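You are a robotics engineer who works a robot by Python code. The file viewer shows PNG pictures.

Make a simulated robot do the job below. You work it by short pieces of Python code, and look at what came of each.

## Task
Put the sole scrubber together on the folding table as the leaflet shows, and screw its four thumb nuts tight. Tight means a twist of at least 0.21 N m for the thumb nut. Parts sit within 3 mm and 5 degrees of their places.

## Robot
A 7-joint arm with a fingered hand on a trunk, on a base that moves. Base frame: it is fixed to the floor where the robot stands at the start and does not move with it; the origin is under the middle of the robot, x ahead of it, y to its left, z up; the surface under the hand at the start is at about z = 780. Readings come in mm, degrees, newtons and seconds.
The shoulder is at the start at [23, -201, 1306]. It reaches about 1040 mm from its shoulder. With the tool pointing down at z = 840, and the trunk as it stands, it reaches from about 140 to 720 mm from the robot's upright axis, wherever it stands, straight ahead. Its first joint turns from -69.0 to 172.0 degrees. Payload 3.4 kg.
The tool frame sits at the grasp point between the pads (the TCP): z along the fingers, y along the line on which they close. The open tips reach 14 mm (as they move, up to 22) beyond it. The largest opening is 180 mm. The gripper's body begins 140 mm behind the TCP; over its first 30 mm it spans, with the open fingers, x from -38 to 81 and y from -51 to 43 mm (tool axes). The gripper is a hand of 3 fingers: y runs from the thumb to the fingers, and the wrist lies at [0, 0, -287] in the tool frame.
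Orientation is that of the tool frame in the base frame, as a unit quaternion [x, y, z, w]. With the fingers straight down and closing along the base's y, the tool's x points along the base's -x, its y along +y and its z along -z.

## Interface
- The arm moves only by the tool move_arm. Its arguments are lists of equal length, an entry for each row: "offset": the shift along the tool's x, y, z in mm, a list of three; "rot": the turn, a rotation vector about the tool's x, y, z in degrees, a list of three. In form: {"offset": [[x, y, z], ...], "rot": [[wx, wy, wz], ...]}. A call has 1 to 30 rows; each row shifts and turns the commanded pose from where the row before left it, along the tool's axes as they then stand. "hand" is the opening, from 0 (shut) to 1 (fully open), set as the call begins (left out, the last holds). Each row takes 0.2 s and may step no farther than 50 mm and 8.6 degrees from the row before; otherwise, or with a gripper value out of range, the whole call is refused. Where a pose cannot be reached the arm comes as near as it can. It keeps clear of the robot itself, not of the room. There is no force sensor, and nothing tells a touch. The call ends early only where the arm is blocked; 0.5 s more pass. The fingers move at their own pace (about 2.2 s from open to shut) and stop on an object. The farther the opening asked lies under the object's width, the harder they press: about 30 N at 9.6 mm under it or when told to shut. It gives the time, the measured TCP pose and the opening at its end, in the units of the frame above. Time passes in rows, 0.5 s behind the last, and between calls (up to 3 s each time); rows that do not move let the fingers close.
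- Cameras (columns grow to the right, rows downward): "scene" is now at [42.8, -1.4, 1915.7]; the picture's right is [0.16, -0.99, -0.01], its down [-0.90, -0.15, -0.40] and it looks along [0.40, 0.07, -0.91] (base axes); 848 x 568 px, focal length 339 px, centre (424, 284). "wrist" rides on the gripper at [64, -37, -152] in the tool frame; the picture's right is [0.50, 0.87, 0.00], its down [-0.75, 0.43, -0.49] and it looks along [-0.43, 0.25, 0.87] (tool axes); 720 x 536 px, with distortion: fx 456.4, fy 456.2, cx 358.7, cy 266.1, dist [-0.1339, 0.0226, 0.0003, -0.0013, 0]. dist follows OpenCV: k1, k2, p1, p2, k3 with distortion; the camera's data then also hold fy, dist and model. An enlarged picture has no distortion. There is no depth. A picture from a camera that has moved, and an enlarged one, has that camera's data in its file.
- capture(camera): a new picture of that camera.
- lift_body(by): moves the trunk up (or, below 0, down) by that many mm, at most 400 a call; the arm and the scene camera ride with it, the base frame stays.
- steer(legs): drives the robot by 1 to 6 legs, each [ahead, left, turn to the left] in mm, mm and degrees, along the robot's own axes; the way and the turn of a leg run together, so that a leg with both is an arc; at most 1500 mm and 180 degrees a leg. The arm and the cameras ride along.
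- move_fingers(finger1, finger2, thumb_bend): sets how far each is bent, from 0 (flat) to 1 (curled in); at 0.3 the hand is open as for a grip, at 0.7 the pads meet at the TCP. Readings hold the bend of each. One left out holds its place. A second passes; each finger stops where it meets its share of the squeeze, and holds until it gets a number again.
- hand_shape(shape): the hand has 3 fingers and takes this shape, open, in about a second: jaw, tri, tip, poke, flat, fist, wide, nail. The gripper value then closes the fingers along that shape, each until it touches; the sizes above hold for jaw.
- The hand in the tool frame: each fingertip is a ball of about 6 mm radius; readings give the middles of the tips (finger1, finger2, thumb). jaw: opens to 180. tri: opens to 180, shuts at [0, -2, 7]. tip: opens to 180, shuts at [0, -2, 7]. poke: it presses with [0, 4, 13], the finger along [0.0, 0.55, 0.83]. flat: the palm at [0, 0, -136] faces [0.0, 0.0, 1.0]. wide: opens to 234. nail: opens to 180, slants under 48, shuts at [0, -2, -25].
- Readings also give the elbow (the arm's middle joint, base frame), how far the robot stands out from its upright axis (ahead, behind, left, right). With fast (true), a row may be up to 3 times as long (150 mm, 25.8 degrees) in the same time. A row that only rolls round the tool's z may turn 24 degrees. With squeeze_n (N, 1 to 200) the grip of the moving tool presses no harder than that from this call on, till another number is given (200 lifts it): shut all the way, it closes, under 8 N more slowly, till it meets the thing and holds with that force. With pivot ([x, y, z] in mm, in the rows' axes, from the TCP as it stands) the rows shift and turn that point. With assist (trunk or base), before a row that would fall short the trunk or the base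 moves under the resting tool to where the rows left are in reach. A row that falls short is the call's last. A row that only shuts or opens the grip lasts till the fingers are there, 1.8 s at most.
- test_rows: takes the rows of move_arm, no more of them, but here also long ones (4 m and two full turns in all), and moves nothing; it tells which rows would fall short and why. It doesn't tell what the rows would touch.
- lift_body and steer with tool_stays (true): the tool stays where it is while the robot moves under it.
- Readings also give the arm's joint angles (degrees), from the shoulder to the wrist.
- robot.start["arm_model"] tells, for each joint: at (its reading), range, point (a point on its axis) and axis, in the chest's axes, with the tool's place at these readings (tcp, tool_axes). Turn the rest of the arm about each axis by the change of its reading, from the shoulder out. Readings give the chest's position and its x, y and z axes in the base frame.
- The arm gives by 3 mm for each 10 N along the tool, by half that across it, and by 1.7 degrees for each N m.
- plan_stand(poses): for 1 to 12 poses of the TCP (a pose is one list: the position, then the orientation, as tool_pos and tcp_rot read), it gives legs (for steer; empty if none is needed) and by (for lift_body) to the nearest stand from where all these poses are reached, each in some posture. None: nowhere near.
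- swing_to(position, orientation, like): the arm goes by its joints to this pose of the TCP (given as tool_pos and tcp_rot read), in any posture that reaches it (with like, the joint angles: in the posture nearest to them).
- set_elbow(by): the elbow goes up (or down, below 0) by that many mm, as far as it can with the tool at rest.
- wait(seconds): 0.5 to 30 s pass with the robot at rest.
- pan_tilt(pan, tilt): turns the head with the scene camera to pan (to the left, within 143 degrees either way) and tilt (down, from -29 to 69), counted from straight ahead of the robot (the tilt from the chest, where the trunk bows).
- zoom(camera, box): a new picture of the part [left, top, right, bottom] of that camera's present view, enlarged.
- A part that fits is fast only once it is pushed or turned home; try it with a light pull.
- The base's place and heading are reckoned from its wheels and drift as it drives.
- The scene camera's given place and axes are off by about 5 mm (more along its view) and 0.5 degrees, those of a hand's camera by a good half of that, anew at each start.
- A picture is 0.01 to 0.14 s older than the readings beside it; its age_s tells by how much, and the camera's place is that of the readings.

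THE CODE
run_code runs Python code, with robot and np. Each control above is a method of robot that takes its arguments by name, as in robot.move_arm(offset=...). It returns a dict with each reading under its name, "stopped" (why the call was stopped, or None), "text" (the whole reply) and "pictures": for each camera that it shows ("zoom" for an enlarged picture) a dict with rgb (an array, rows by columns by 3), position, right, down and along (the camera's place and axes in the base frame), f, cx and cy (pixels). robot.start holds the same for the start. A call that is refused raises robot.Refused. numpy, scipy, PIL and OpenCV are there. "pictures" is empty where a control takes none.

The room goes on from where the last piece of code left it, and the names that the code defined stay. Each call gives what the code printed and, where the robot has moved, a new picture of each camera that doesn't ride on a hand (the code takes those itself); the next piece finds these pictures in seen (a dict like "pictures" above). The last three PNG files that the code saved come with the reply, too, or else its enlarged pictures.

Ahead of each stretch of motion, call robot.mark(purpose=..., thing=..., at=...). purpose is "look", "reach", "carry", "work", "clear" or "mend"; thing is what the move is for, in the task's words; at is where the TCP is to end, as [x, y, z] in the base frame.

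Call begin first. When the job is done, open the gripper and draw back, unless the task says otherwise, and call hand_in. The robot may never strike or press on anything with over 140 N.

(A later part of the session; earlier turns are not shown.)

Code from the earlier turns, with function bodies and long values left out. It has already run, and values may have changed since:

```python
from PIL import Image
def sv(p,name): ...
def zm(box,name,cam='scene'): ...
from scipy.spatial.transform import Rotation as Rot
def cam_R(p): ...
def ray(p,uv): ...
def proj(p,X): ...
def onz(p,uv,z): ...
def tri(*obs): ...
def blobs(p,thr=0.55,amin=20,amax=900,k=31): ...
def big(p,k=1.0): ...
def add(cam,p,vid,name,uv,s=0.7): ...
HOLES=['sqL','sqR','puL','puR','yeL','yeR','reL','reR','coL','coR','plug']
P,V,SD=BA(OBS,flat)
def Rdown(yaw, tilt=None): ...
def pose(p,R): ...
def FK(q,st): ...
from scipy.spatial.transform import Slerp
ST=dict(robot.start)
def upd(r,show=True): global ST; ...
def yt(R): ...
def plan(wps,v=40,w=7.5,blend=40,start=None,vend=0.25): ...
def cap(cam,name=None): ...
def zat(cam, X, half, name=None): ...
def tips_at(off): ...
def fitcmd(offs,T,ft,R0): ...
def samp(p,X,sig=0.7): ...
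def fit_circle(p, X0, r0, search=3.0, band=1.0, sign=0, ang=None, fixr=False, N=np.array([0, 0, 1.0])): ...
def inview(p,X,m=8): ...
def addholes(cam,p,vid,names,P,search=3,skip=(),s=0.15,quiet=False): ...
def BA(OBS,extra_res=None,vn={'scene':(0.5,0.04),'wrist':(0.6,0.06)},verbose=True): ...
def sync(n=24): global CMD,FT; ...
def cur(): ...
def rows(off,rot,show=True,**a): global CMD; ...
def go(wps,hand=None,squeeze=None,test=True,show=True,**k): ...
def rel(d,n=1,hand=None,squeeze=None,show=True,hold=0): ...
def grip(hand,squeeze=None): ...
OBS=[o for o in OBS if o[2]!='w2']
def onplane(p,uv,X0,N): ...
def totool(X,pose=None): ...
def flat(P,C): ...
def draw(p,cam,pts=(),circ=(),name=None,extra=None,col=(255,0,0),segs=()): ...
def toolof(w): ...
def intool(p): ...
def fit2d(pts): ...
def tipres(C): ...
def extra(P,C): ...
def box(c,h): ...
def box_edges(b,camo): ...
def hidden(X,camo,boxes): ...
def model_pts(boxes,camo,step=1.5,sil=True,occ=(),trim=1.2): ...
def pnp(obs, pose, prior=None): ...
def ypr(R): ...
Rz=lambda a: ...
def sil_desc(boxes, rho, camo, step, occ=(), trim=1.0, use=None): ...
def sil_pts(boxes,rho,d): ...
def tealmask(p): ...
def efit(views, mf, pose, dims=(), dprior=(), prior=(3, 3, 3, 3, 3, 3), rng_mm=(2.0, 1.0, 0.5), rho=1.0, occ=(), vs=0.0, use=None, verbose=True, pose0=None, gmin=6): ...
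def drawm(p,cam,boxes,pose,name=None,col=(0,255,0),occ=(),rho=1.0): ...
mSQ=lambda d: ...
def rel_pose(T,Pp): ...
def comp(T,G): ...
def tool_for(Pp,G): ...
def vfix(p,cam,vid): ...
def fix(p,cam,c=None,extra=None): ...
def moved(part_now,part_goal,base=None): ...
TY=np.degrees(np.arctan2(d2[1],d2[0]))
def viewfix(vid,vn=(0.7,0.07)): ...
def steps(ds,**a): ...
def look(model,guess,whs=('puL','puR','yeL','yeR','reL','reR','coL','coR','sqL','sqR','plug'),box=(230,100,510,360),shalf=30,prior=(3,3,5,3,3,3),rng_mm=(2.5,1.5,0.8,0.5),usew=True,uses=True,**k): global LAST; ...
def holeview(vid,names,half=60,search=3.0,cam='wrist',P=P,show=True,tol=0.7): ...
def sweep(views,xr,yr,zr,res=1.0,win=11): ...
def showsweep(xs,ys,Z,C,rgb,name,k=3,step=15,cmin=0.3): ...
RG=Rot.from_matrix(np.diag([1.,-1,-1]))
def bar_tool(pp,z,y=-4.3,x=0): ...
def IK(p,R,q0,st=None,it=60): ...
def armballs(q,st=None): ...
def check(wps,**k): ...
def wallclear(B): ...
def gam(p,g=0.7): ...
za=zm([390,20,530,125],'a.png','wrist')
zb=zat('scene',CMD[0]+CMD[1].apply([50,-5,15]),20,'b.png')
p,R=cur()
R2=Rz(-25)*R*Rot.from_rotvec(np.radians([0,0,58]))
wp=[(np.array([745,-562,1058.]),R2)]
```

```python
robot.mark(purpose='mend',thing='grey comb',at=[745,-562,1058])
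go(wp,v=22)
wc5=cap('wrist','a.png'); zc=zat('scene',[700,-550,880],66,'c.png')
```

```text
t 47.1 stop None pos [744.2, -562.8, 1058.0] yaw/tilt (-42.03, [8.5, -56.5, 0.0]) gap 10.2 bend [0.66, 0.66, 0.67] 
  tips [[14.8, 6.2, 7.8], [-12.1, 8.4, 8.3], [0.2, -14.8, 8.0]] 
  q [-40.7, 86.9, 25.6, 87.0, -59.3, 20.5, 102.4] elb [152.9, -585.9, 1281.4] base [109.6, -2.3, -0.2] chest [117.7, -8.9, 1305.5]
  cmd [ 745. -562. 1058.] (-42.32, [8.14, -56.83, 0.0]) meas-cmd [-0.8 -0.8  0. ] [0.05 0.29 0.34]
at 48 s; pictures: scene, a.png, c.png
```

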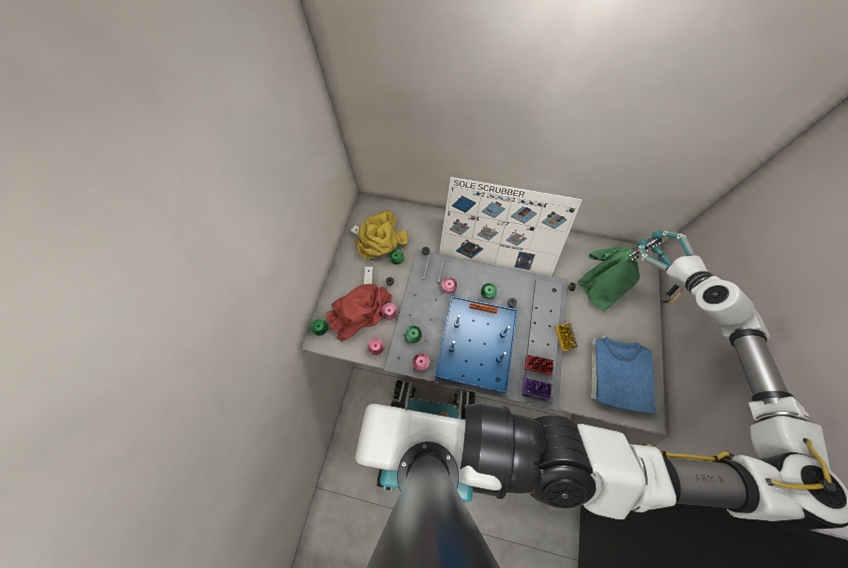

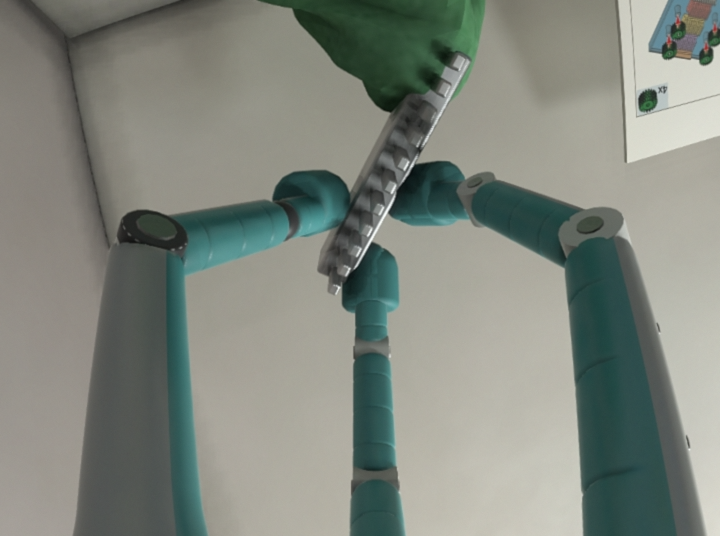

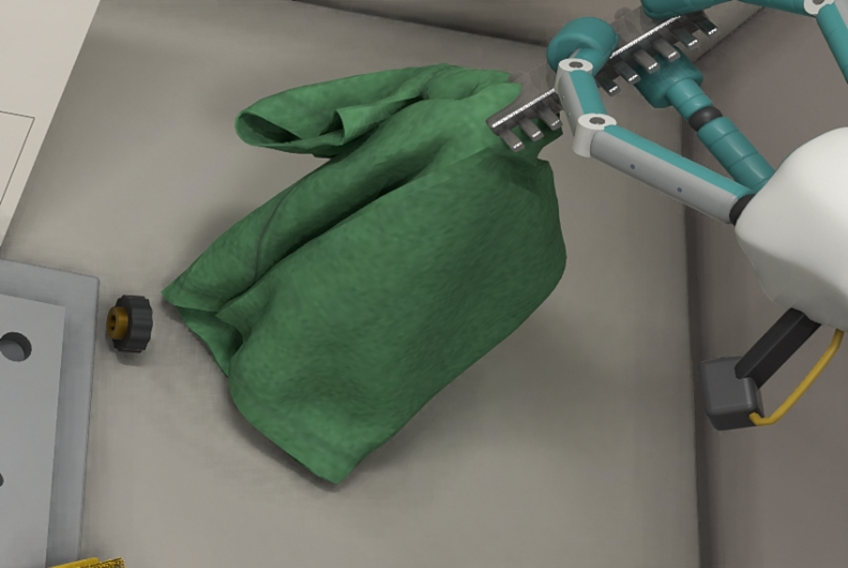

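```python
p,R=cur(); R2=R*Rot.from_rotvec(np.radians([0,0,-62]))*Rot.from_rotvec(np.radians([0,-8,0])); print(R2.as_matrix())
wp=[(np.array([728,-556,1020.]),R2)]
check(wp,v=22); print(wp[0][0]+R2.apply([62,0,5]))
check(wp+[(wp[0][0]+R2.apply([-130,0,-20]),R2)],v=40,blend=0)
```

```text
[[-0.37 -0.25  0.89]
 [-0.25  0.95  0.16]
 [-0.89 -0.17 -0.42]]
rows 11 q end [-21.  68.  14.  87. -64.  23.  28.] err 0.1 clear {'right': (40, 'wrist'), 'left': (727, 'upper'), 'far': (284, 'hand'), 'table': (230, 'cam')} | every row is in reach
[ 709.34 -570.92  962.57]
rows 14 q end [-30.  83.  27.  92. -71.  24.  51.] err 0.1 clear {'right': (40, 'wrist'), 'left': (727, 'upper'), 'far': (281, 'hand'), 'table': (230, 'cam')} | every row is in reach
at 48 s; pictures: scene
```

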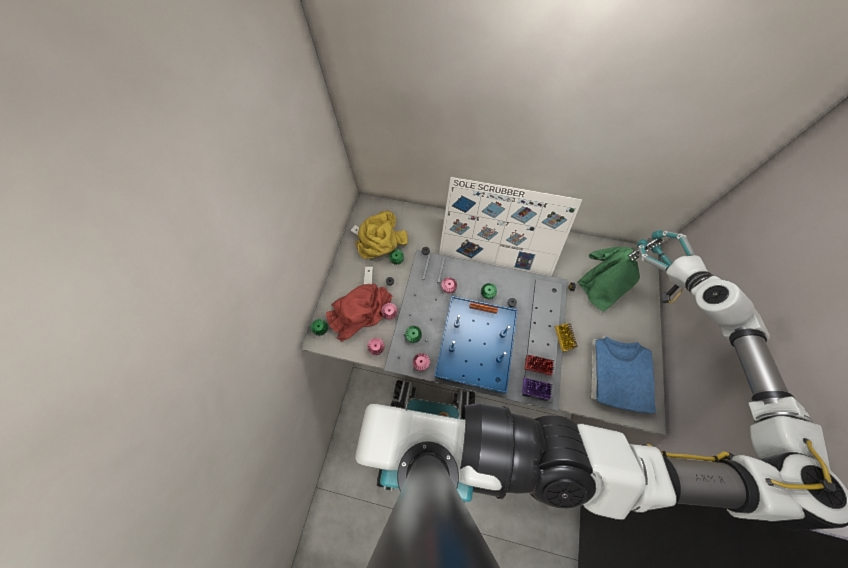

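```python
robot.mark(purpose='mend',thing='grey comb',at=[728,-556,1020])
go(wp,v=24,squeeze=22)
zb=zat('scene',[700,-550,880],66,'b.png'); w=cap('wrist')
att=(w['rgb'][20:60,400:500].astype(int).mean((0,1))); print(att)
if att[1]>att[0]*1.25:
    rows([[-130,0,-20],[0,0,0],[0,0,0]],[[0,0,0]]*3,fast=True)
wc5=cap('wrist','a.png'); zc=zat('scene',[700,-550,900],70,'c.png')
```

```text
t 51.1 stop None pos [726.9, -556.4, 1019.3] yaw/tilt (20.65, [11.43, -64.1, 0.0]) gap 11.3 bend [0.66, 0.66, 0.68] 
  tips [[13.2, 8.8, 6.7], [-14.1, 8.3, 7.3], [0.9, -13.8, 8.7]] 
  q [-21.2, 68.4, 13.9, 87.3, -64.0, 22.6, 27.7] elb [114.3, -562.0, 1170.5] base [109.5, -2.3, -0.2] chest [117.3, -8.7, 1305.5]
  cmd [ 728. -556. 1020.] (20.59, [11.23, -64.29, 0.0]) meas-cmd [-1.1 -0.4 -0.7] [0.1  0.17 0.14]
[42.58 67.55 46.14]
t 53.2 stop None pos [758.4, -526.9, 1147.4] yaw/tilt (20.78, [11.5, -64.08, 0.0]) gap 11.2 bend [0.66, 0.66, 0.68] 
  tips [[13.2, 8.8, 6.7], [-14.2, 6.3, 5.6], [0.0, -13.1, 7.9]] 
  q [-30.1, 83.0, 28.2, 92.2, -71.4, 24.8, 51.5] elb [144.6, -587.5, 1263.1] base [109.6, -2.4, -0.2] chest [117.7, -8.6, 1305.5]
  cmd [ 758.61 -526.19 1144.4 ] (20.59, [11.23, -64.29, 0.0]) meas-cmd [-0.21 -0.71  3.  ] [0.04 0.17 0.23]
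at 54 s; pictures: scene, b.png, a.png, c.png
```

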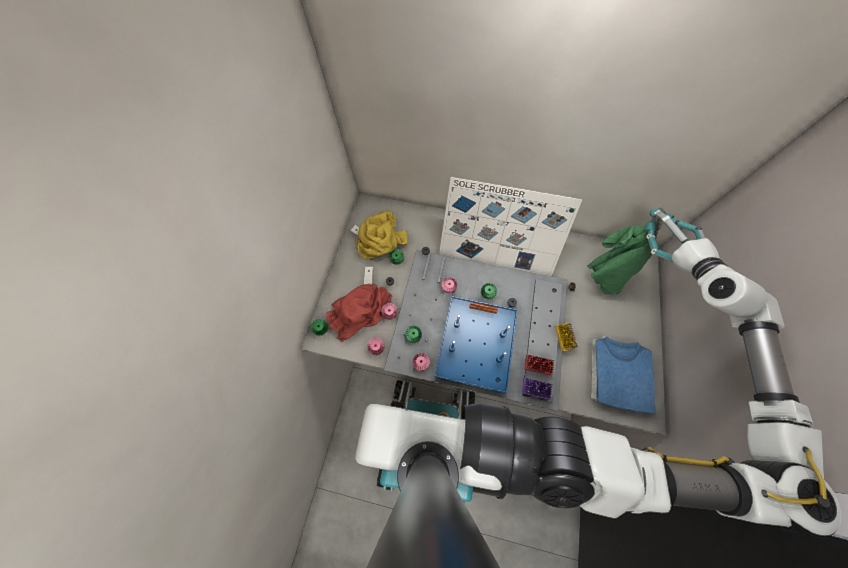

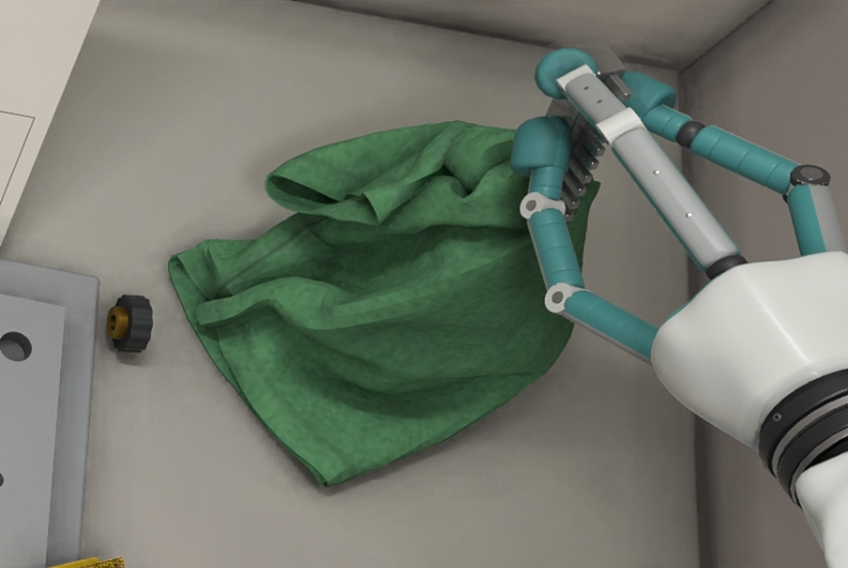

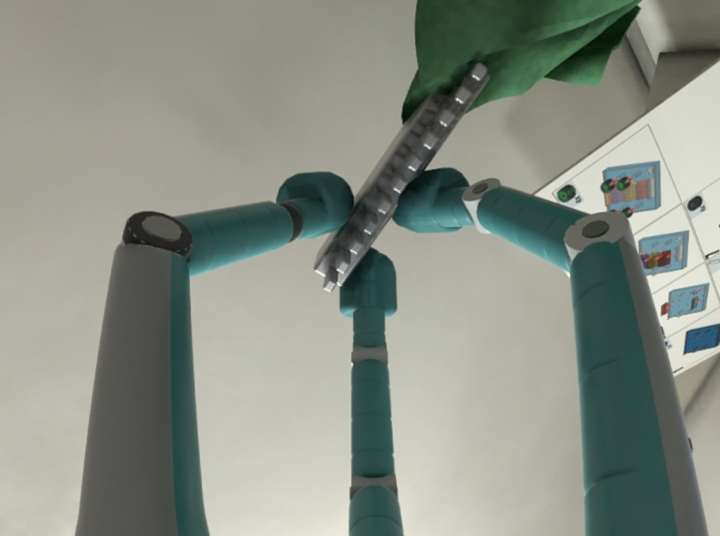

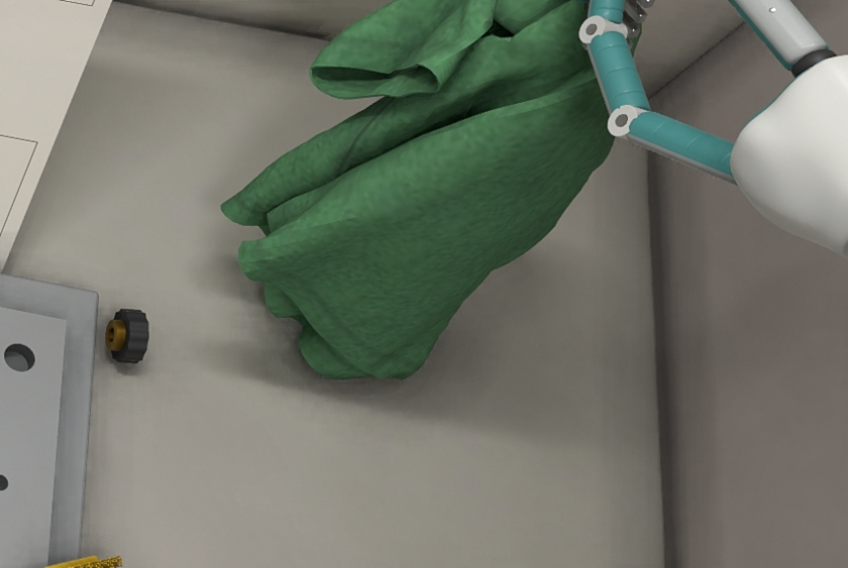

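```python
wp=[(np.array([610,-520,1090.]),Rdown(TY+90))]
check(wp,v=25)
```

```text
rows 15 q end [-35. 113.  26.  80. -70.  82.   4.] err 0.1 clear {'right': (32, 'wrist'), 'left': (724, 'upper'), 'far': (262, 'cam'), 'table': (364, 'cam')} | every row is in reach
at 55 s; pictures: scene
```

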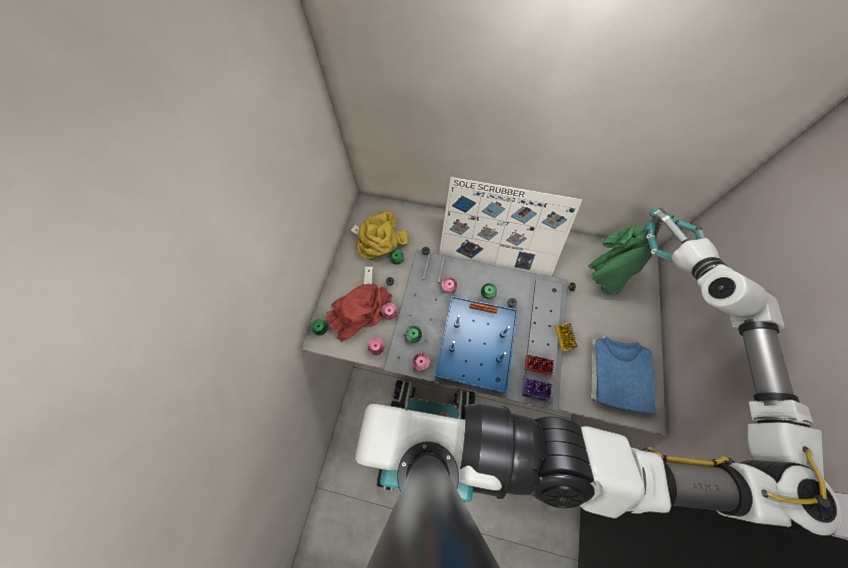

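```python
Rm=Slerp([0,1],Rot.concatenate([CMD[1],Rdown(TY+90)]))(0.5)
wp=[(np.array([680,-492,1118.]),Rm),(np.array([605,-508,1098.]),Rdown(TY+90))]
check(wp,v=25)
robot.mark(purpose='mend',thing='grey comb',at=[605,-508,1098])
go(wp,v=25)
wc5=cap('wrist','a.png'); zc=zat('scene',[700,-550,850],80,'c.png')
```

```text
rows 15 q end [-35. 112.  28.  82. -71.  84.   6.] err 0.1 clear {'right': (45, 'fore'), 'left': (724, 'upper'), 'far': (268, 'cam'), 'table': (364, 'cam')} | every row is in reach
t 59.3 stop None pos [604.9, -507.1, 1099.6] yaw/tilt (86.19, [0.09, 0.24, 0.0]) gap 11.3 bend [0.66, 0.66, 0.68] 
  tips [[13.2, 8.8, 6.7], [-14.2, 6.3, 5.6], [0.0, -13.1, 7.9]] 
  q [-34.8, 112.5, 27.6, 81.9, -70.7, 83.3, 6.4] elb [249.7, -551.2, 1422.2] base [109.6, -2.3, -0.2] chest [118.3, -9.6, 1307.4]
  cmd [ 605. -508. 1098.] (86.31, [0.0, 0.0, 0.0]) meas-cmd [-0.1  0.9  1.6] [ 0.09  0.24 -0.12]
at 60 s; pictures: scene, a.png, c.png
```

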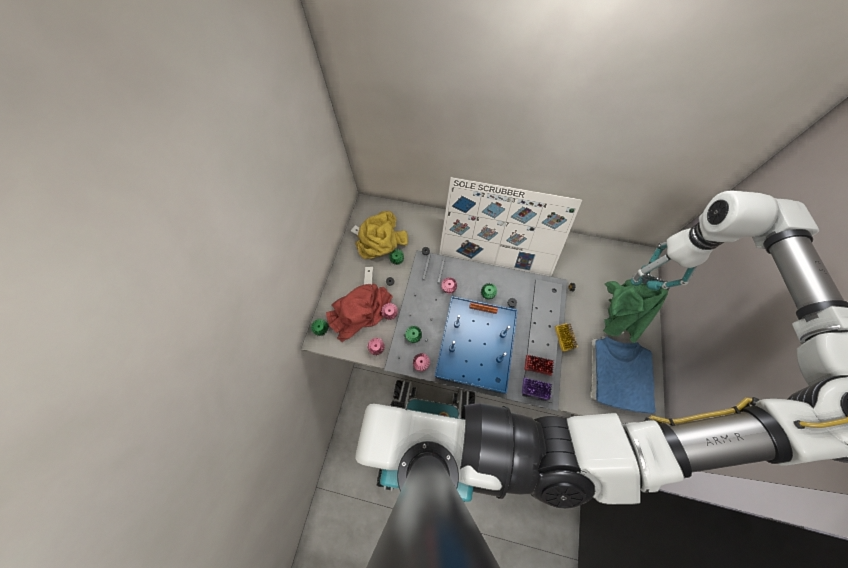

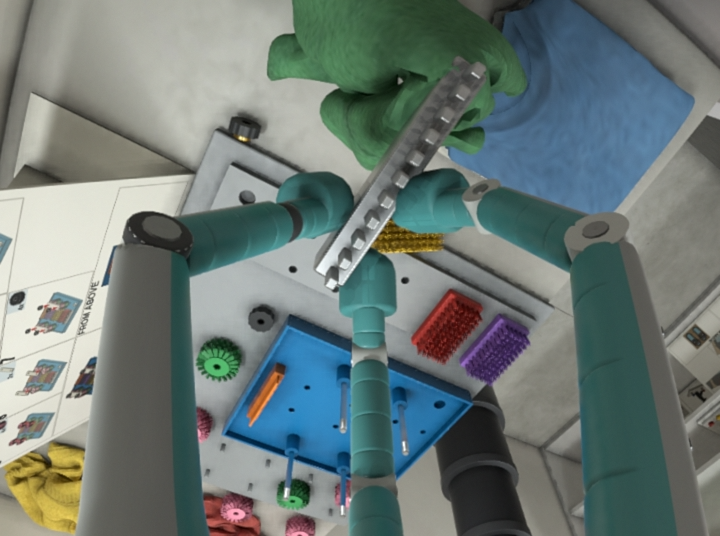

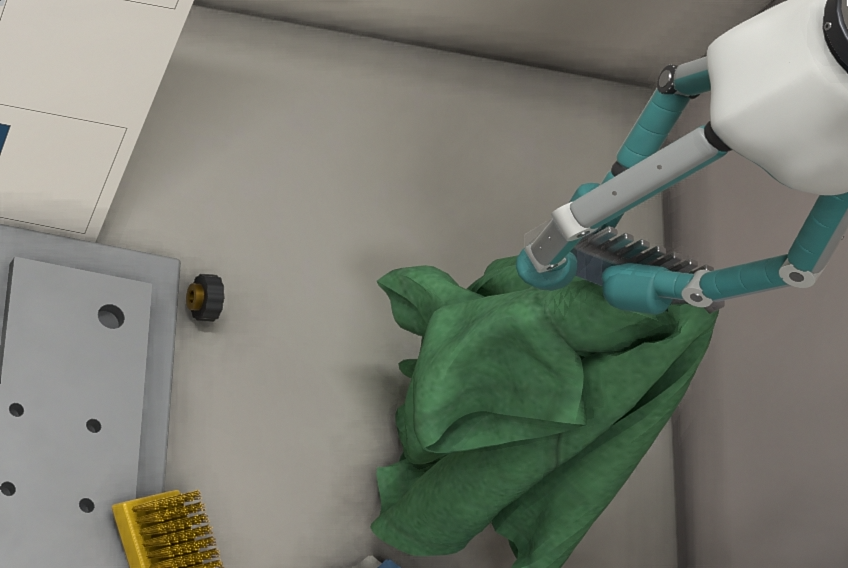

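```python
za=zm([340,20,560,185],'a.png','wrist'); Image.fromarray(gam(za,0.7)).save('a.png')
zb=zat('scene',CMD[0]+CMD[1].apply([30,-5,30]),30,'b.png'); Image.fromarray(gam(zb,0.7)).save('b.png')
zc=zat('scene',CMD[0]+CMD[1].apply([40,-5,160]),60,'c.png')
```

```text
at 61 s; pictures: a.png, b.png, c.png
```

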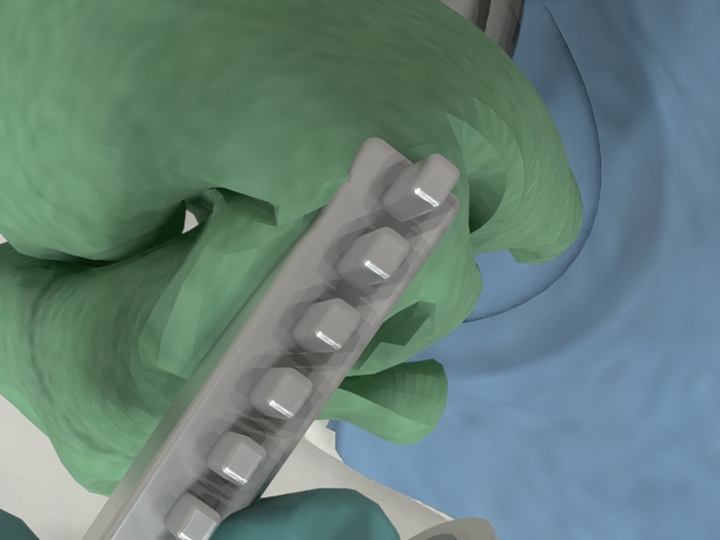

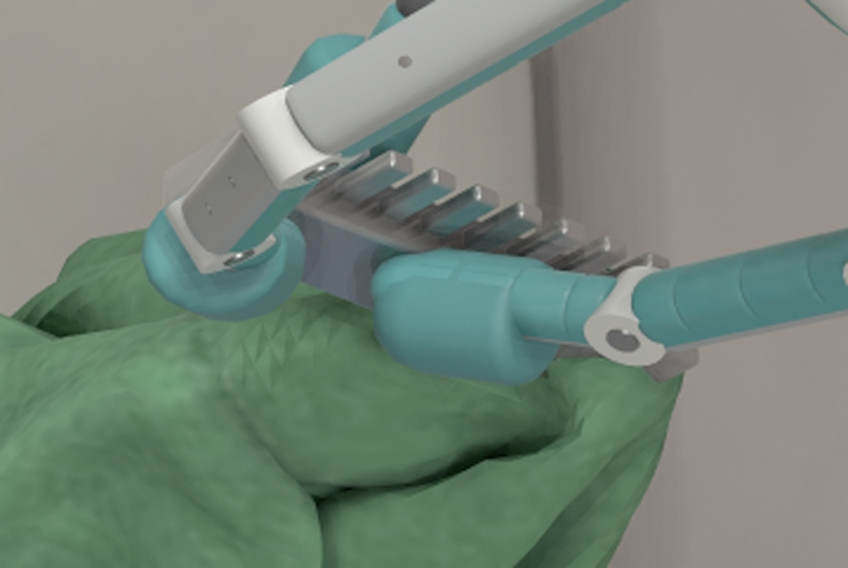

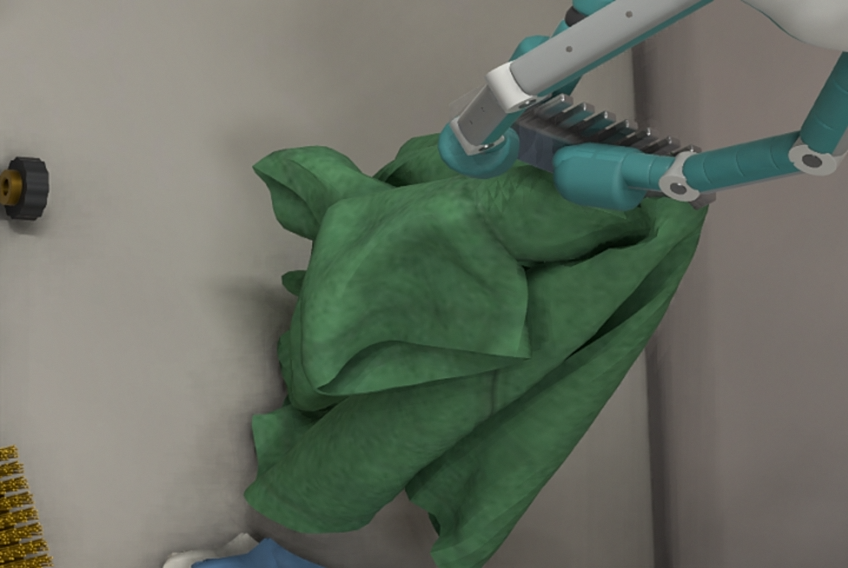

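```python
R2=Rdown(75)*Rot.from_rotvec(np.radians([0,30,0])); print(R2.as_matrix())
wp=[(np.array([745,-535,1085.]),R2)]
check(wp,v=22); print(wp[0][0]+R2.apply([62,0,20]))
robot.mark(purpose='mend',thing='grey comb',at=[745,-535,1085])
go(wp,v=22,w=6)
wc5=cap('wrist','a.png'); zc=zat('scene',[720,-570,930],75,'c.png')
```

```text
[[-0.22 -0.97 -0.13]
 [-0.84  0.26 -0.48]
 [ 0.5   0.   -0.87]]
rows 9 q end [-61. 146.  27.  51. -71.  83.  17.] err 0.3 clear {'right': (95, 'elbow'), 'left': (680, 'upper'), 'far': (105, 'wrist'), 'table': (408, 'hand')} | every row is in reach
[ 728.51 -596.52 1098.68]
t 63.0 stop None pos [744.7, -535.0, 1085.3] yaw/tilt (75.28, [-28.92, 7.7, 0.0]) gap 11.3 bend [0.66, 0.66, 0.68] 
  tips [[13.2, 8.8, 6.7], [-14.2, 6.3, 5.6], [0.0, -13.1, 7.9]] 
  q [-60.0, 146.2, 26.3, 51.1, -70.6, 82.3, 17.0] elb [434.6, -403.5, 1438.8] base [109.6, -2.3, -0.2] chest [120.5, -6.3, 1303.6]
  cmd [ 745. -535. 1085.] (75.0, [-28.98, 7.76, 0.0]) meas-cmd [-0.3  0.   0.3] [0.09 0.08 0.26]
at 64 s; pictures: scene, a.png, c.png
```

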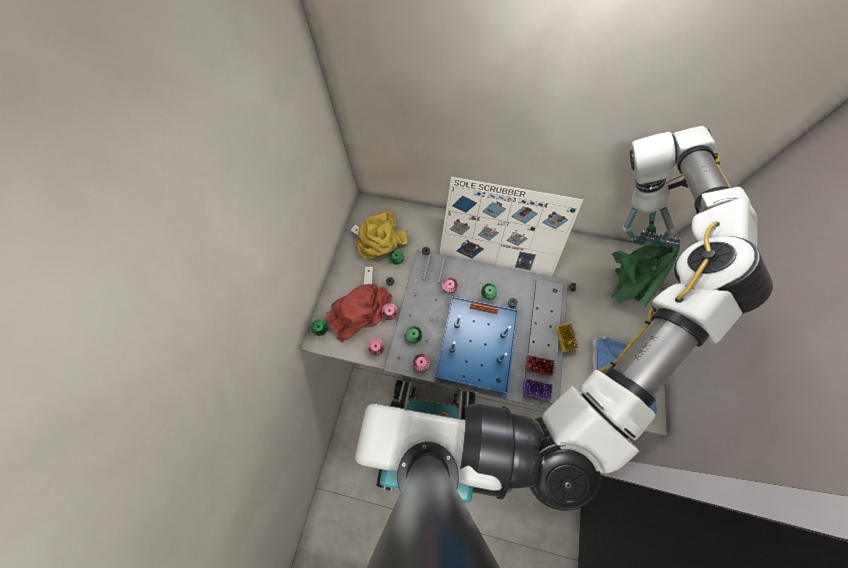

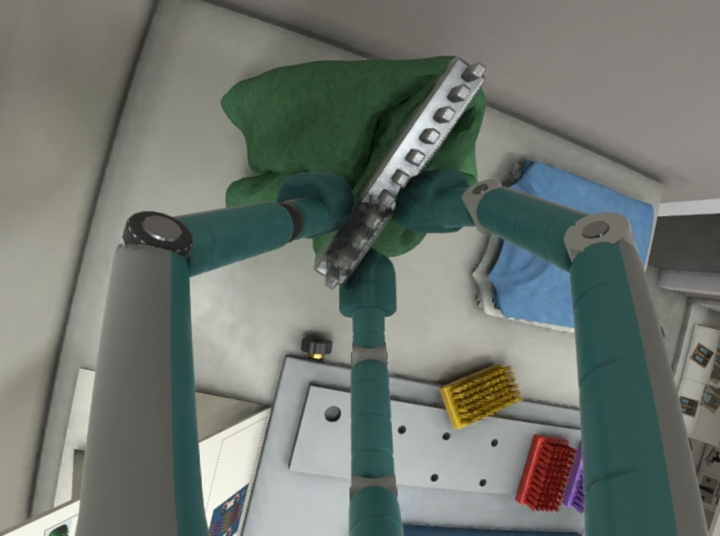

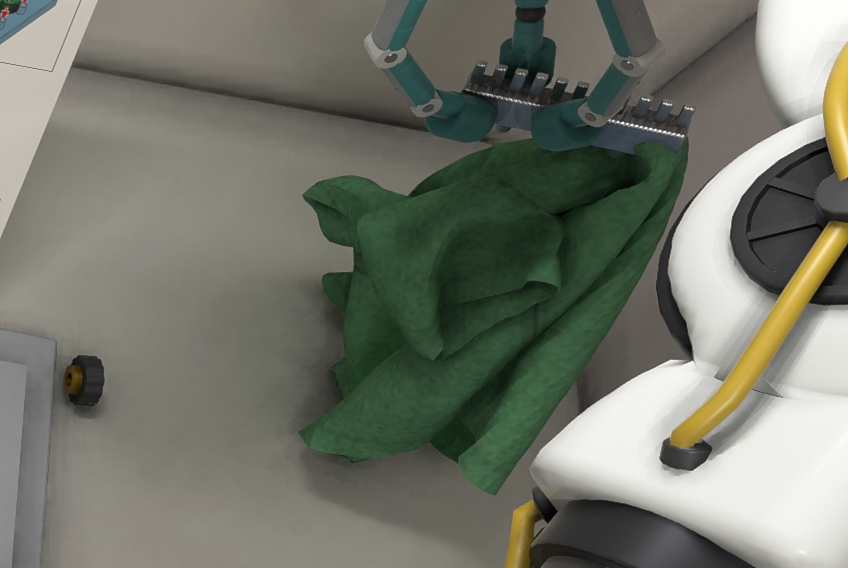

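```python
za=zm([400,30,520,120],'a.png','wrist'); Image.fromarray(gam(za,0.6)).save('a.png')
zb=zat('scene',CMD[0]+CMD[1].apply([50,-5,25]),16,'b.png'); Image.fromarray(gam(zb,0.55)).save('b.png')
```

```text
at 64 s; pictures: a.png, b.png
```

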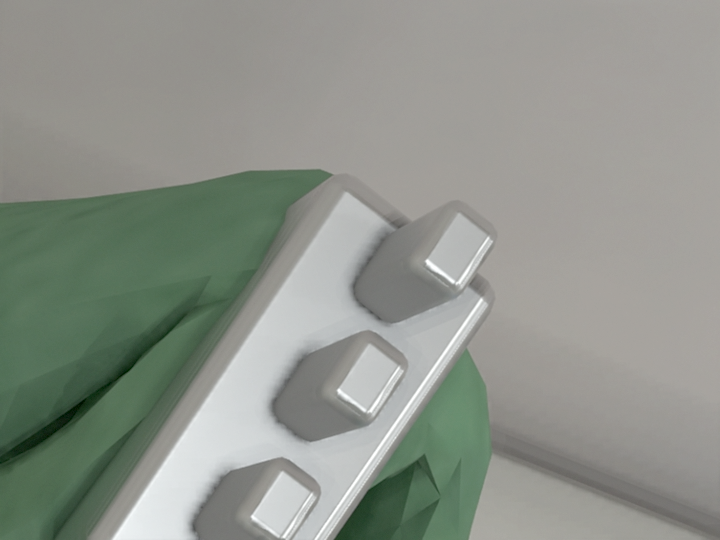

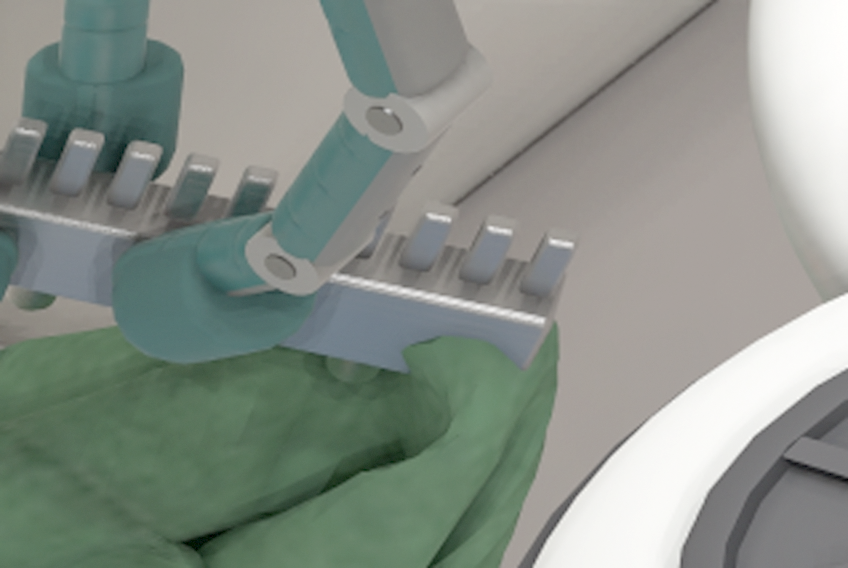

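```python
seatR=(P['h5']+P['h6'])/2; print(seatR)
Rp=Rdown(TY+90)*Rot.from_rotvec(np.radians([0,-15,0]))
wpa=[(np.array([625,-520,1050.]),Rdown(TY+90)),(np.array([603,-495,905.]),Rp)]
wpb=[(np.array([594,-410,868.]),Rp),(np.array([587,-310,856.]),Rdown(TY+90))]
check(wpa+wpb,v=25,blend=25)
q=np.array(ST['joint angles'])
for p,R in plan(wpa+wpb,v=25,blend=25)[2][::3]:
    q,e=IK(p,R,q); print(p.round(0),q.round(0),wallclear(armballs(q))['right'])
```

```text
[ 590.12 -332.25  802.72]
rows 21 q end [-63. 134.  23.  98. -73.  43.  37.] err 0.1 clear {'right': (74, 'wrist'), 'left': (681, 'upper'), 'far': (118, 'wrist'), 'table': (201, 'hand')} | every row is in reach
[ 734. -534. 1082.] [-59. 143.  27.  54. -70.  81.  16.] (201, 'cam')
[ 669. -526. 1063.] [-48. 126.  28.  70. -70.  76.  10.] (145, 'elbow')
[ 620. -515. 1018.] [-46. 112.  28.  77. -67.  74.   0.] (91, 'elbow')
[ 609. -502.  947.] [-56. 109.  29.  75. -59.  66.  -7.] (74, 'wrist')
[ 600. -464.  891.] [-65. 109.  30.  78. -54.  58.  -8.] (86, 'elbow')
[ 593. -395.  866.] [-66. 114.  29.  87. -60.  50.   4.] (100, 'elbow')
[ 588. -328.  858.] [-63. 128.  24.  96. -71.  44.  29.] (155, 'elbow')
at 64 s; pictures: scene
```

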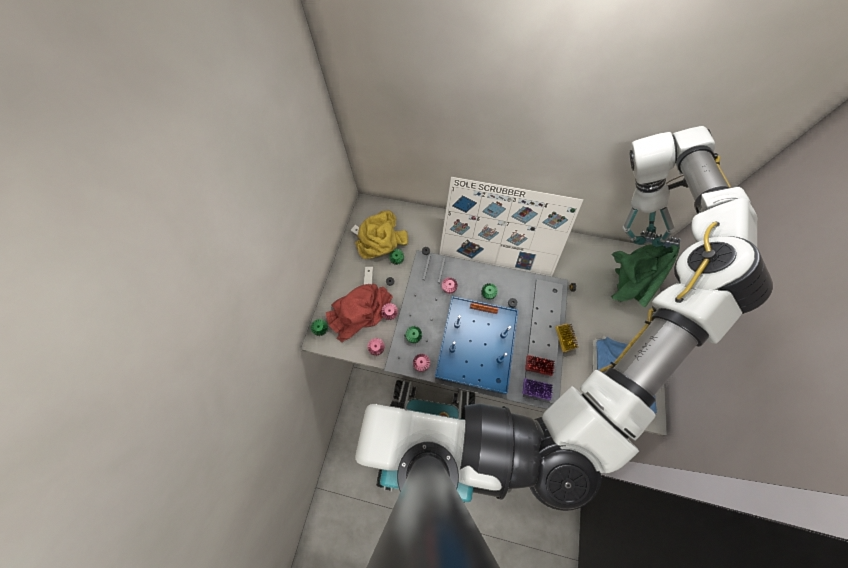

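```python
robot.mark(purpose='mend',thing='grey comb',at=[587,-310,824])
go(wpa,v=25,blend=25)
wc5=cap('wrist','a.png'); zc=zat('scene',[620,-500,830],75,'c.png')
```

```text
t 67.0 stop None pos [603.0, -494.6, 905.5] yaw/tilt (86.57, [14.93, -0.93, 0.0]) gap 11.2 bend [0.66, 0.66, 0.68] 
  tips [[13.2, 8.8, 6.7], [-14.2, 6.3, 5.6], [0.0, -13.1, 7.9]] 
  q [-56.1, 112.9, 17.1, 75.9, -45.8, 57.1, -14.5] elb [284.9, -552.1, 1366.9] base [109.6, -2.3, -0.2] chest [118.6, -8.0, 1303.6]
  cmd [ 603. -495.  905.] (86.31, [14.97, -0.96, 0.0]) meas-cmd [0.  0.4 0.5] [-0.05 -0.04  0.25]
at 67 s; pictures: scene, a.png, c.png
```

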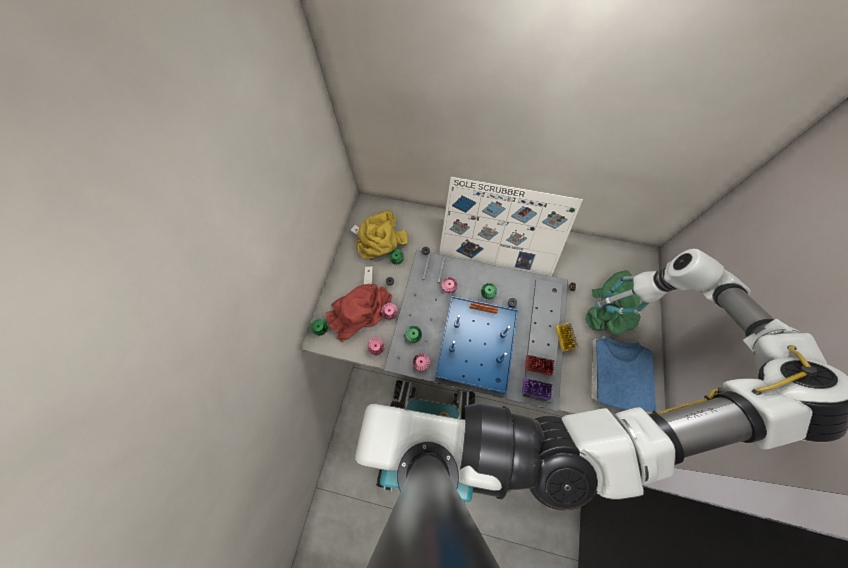

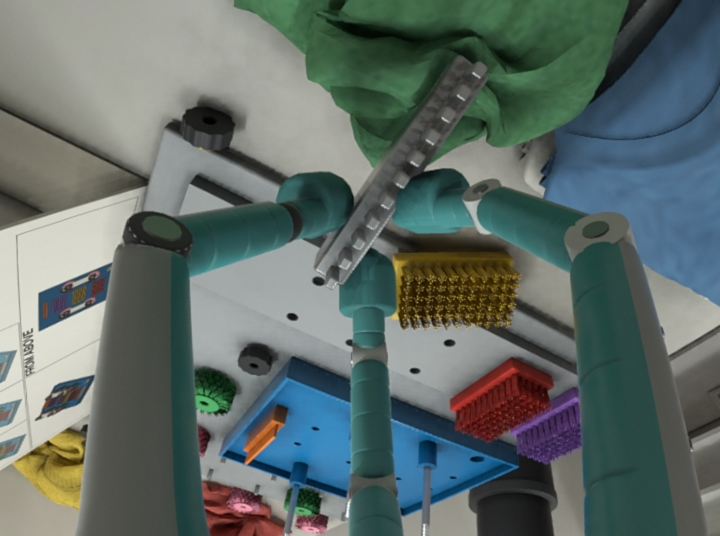

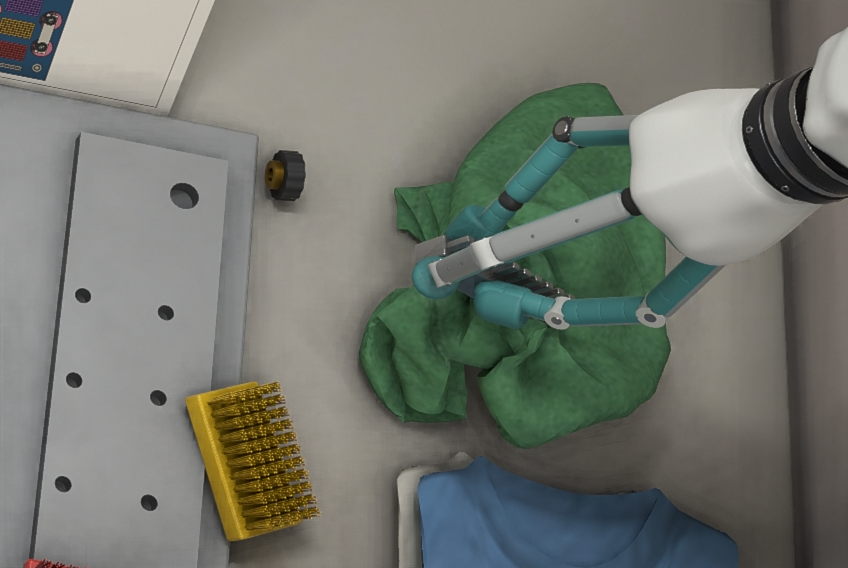

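```python
wpb=[(np.array([606,-410,868.]),Rp),(np.array([587,-310,848.]),Rdown(TY+90))]
check(wpb,v=22,blend=25)
go(wpb,v=22,blend=25)
wc5=cap('wrist','c.png'); wz=zm([250,20,570,310],'a.png','wrist'); zc=zat('scene',[600,-400,830],50,'b.png')
```

```text
rows 12 q end [-59. 143.  10.  99. -59.  32.  30.] err 0.1 clear {'right': (76, 'wrist'), 'left': (683, 'upper'), 'far': (271, 'cam'), 'table': (193, 'hand')} | every row is in reach
t 70.0 stop None pos [585.6, -309.9, 849.0] yaw/tilt (86.35, [0.25, 0.07, 0.0]) gap 11.2 bend [0.66, 0.66, 0.68] 
  tips [[13.2, 8.8, 6.7], [-14.2, 6.3, 5.6], [0.0, -13.1, 7.9]] 
  q [-59.1, 143.2, 9.8, 98.9, -58.6, 31.5, 29.7] elb [419.9, -427.8, 1431.6] base [109.6, -2.4, -0.2] chest [119.0, -5.8, 1304.4]
  cmd [ 587. -310.  848.] (86.31, [0.0, 0.0, 0.0]) meas-cmd [-1.4  0.1  1. ] [0.25 0.07 0.04]
at 70 s; pictures: scene, c.png, a.png, b.png
```

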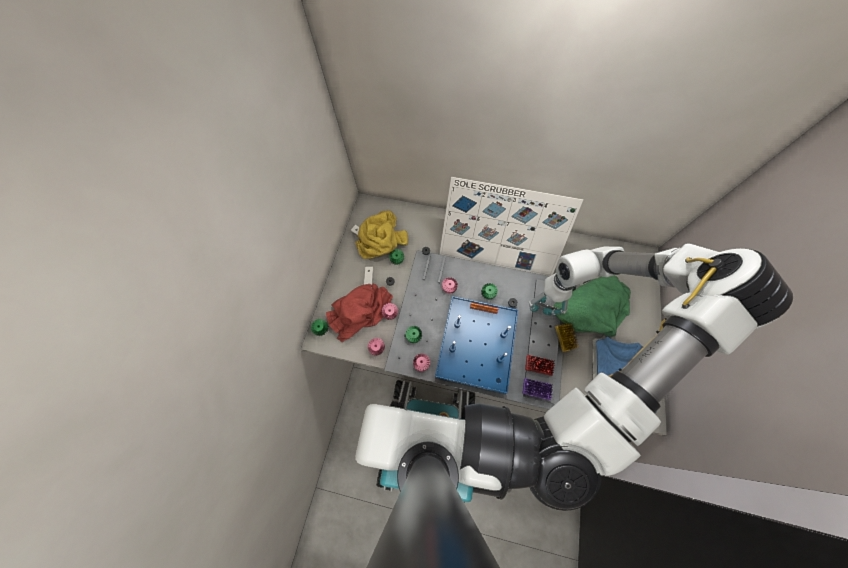

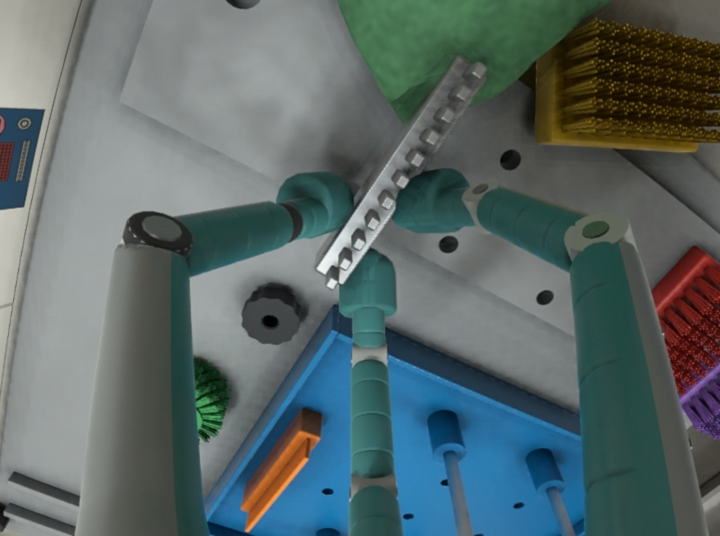

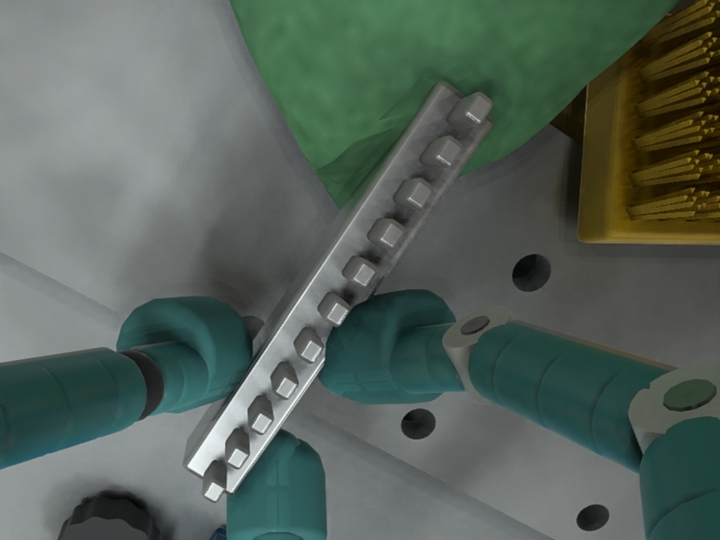

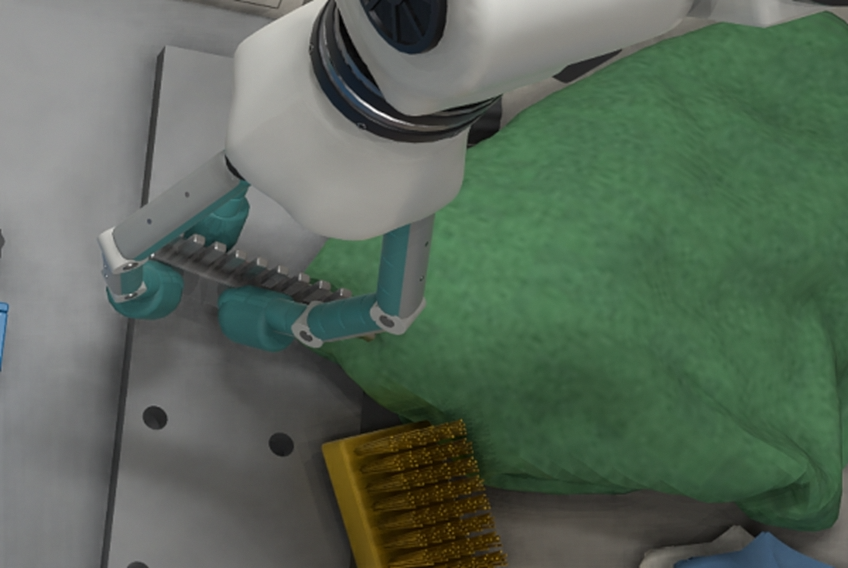

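```python
holeview('wr1',['h1','h3','h4','h2','puL','puR','yeL']); viewfix('wr1')
def teeth_fit(q,guess,uvs,extra=()):
    return pnp([(q,None,[x,0,33.2],uv,1.5) for x,uv in uvs]+[(q,None,m,uv,2.5) for m,uv in extra],guess,prior=np.array([5,5,2,5,5,5.]))
qw=vfix(wz,'wrist','wr1')
g0=comp(toolof(wc5),(np.array([22,-4.3,22.5]),RG.inv()))
wzz=zm([310,40,510,300],'a.png','wrist'); Image.fromarray(gam(wzz,0.7)).save('a.png')
CO=[box([0,0,10],[47.6,6.9,10])]+[box([x,0,26],[2.0,2.3,7.2]) for x in np.linspace(-44,44,11)]
p_c=teeth_fit(qw,g0,[(-44,(212,492)),(44,(478,105)),(0,(337,314)),(-17.6,(284,389))],[([47.3,6.6,19.7],(444,81)),([-47.3,6.6,19.7],(183,466)),([-47.3,-6.6,19.7],(229,494)),([47.3,-6.6,19.7],(494,124))])
print(p_c[0],ypr(p_c[1]))
p_c=efit([(qw,None,0.15,'w')],lambda d:CO,p_c,prior=(2,2,1,3,3,3),rng_mm=(1.0,0.6,0.4),rho=0.7); drawm(qw,None,CO,p_c,'b.png',rho=0.7)
print(p_c[0]-seatR, rel_pose(toolof(wc5),p_c)[0])
```

```text
wr1 h1 [-2.79  1.48] 4.99 0.01 1.0 1.0 True
wr1 h3 [-2.2   1.52] 5.0 0.01 1.0 1.0 True
wr1 h4 [-2.22  1.24] 5.0 0.01 1.0 1.0 True
wr1 h2 [-0.23  3.51] 4.74 0.1 0.67 0.5 False
wr1 puL [-2.91  3.75] 4.42 0.03 1.0 1.0 True
wr1 puR [ 2.53 -0.1 ] 4.18 0.12 0.78 0.19 False
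wr1 yeL [-3.62  3.77] 4.38 0.04 1.0 1.0 True
wr1 3 [-0.82 -1.98  0.24 -0.03  0.06 -0.01]
pnp res [ 0.1 -0.   0.4  2.1 -0.8 -0.1  0.2 -0.6 -0.6 -0.8 -0.8  0.3  0.7  1.3  0.5 -1.4 -0.4  0.2 -1.8  2.   0.8 -0.9]
[ 584.9  -330.38  823.89] (-98.06, [10.52, 3.91, -0.0])
efit n [438] med 0.51 pos [ 584.38 -330.17  821.75] (-98.16, [10.83, 4.46, -0.0]) sd [0.1  0.15 0.27 0.31 0.21 0.09] dims [] [] views 
[-5.74  2.08 19.03] [21.2  -1.93 28.23]
at 70 s; pictures: a.png, b.png
```

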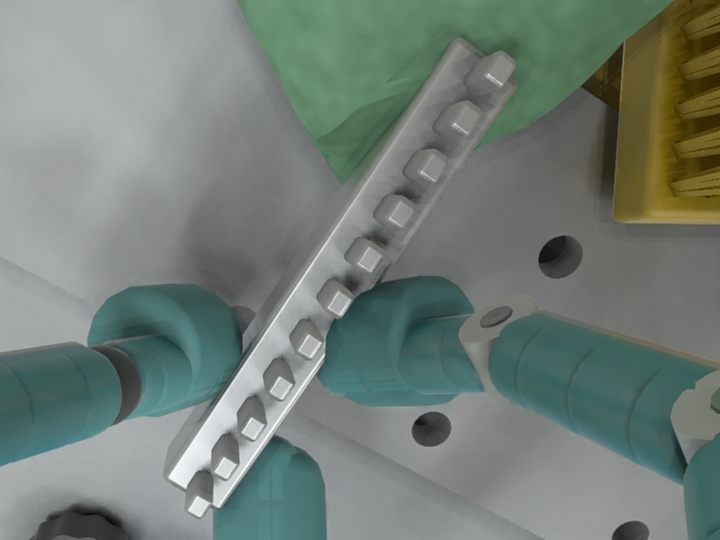

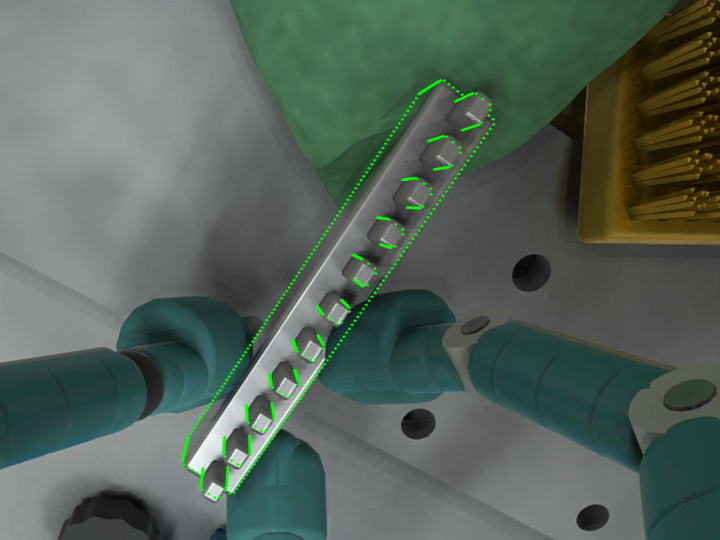

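```python
OBS[:]=[o for o in OBS if o[2]!='wr1']
holeview('wr1',['h1','h3','h4','puL','yeL','reL'],tol=3,search=4.5); viewfix('wr1',vn=(1.5,0.2))
ob=[o for o in OBS if o[2]=='wr1']; print([(o[3],(onz(vfix(o[1],'wrist','wr1'),o[4],P[o[3]][2])-P[o[3]]).round(2)[:2]) for o in ob])
holeview('sr1',HOLES+['h1','h2','h3','h4','stFL','stNL','stNR'],cam='scene',show=False); viewfix('sr1')
szz=zat('scene',p_c[0]+[0,0,25],17,'b.png'); qs=vfix(szz,'scene','sr1')
qw=vfix(wzz,'wrist','wr1')
tv=[(197,506),(223,470),(250,432),(278,392),(307,348),(337,305),(368,262),(400,216),(432,168),(465,120),(499,70)]
p_c=pnp([(qw,None,[x,0,33.2],uv,1.5) for x,uv in zip(np.linspace(-44,44,11),tv)]+[(qw,None,m,uv,2.5) for m,uv in (([47.3,6.6,19.7],(459,37)),([-47.3,6.6,19.7],(164,478)),([-47.3,-6.6,19.7],(219,510)),([47.3,-6.6,19.7],(518,88)))],p_c)
print(p_c[0],ypr(p_c[1]))
drawm(qs,None,CO,p_c,'b.png',rho=0.7);drawm(qw,None,CO,p_c,'a.png',rho=0.7);
```

```text
wr1 h1 [-2.79  1.48] 4.99 0.01 1.0 1.0 True
wr1 h3 [-2.2   1.52] 4.99 0.01 1.0 1.0 True
wr1 h4 [-2.22  1.24] 5.0 0.01 1.0 1.0 True
wr1 puL [-2.91  3.75] 4.42 0.03 1.0 1.0 True
wr1 yeL [-3.63  3.79] 4.4 0.03 1.0 1.0 True
wr1 5 [-0.96 -1.63  0.43 -0.14  0.02 -0.05]
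[('h1', array([-0.03, -0.07])), ('h3', array([ 0.05, -0.02])), ('h4', array([-0.04,  0.07])), ('puL', array([-0.01,  0.04])), ('yeL', array([ 0.02, -0.01]))]
sr1 16 [ 0.04  0.17  0.07 -0.01  0.01 -0.01]
pnp res [-0.   1.1  0.3 -0.3  0.4 -1.2  0.3 -1.4  0.2  0.2 -0.1  0.3 -0.4 -0.4 -0.7 -0.1 -0.4  0.6 -0.   0.3  0.4  0.3  0.1 -0.2 -0.7  0.2 -0.1  1.2  0.7
 -1.7]
[ 584.53 -330.36  823.74] (-97.81, [9.8, 4.29, -0.0])
at 70 s; pictures: b.png, a.png
```

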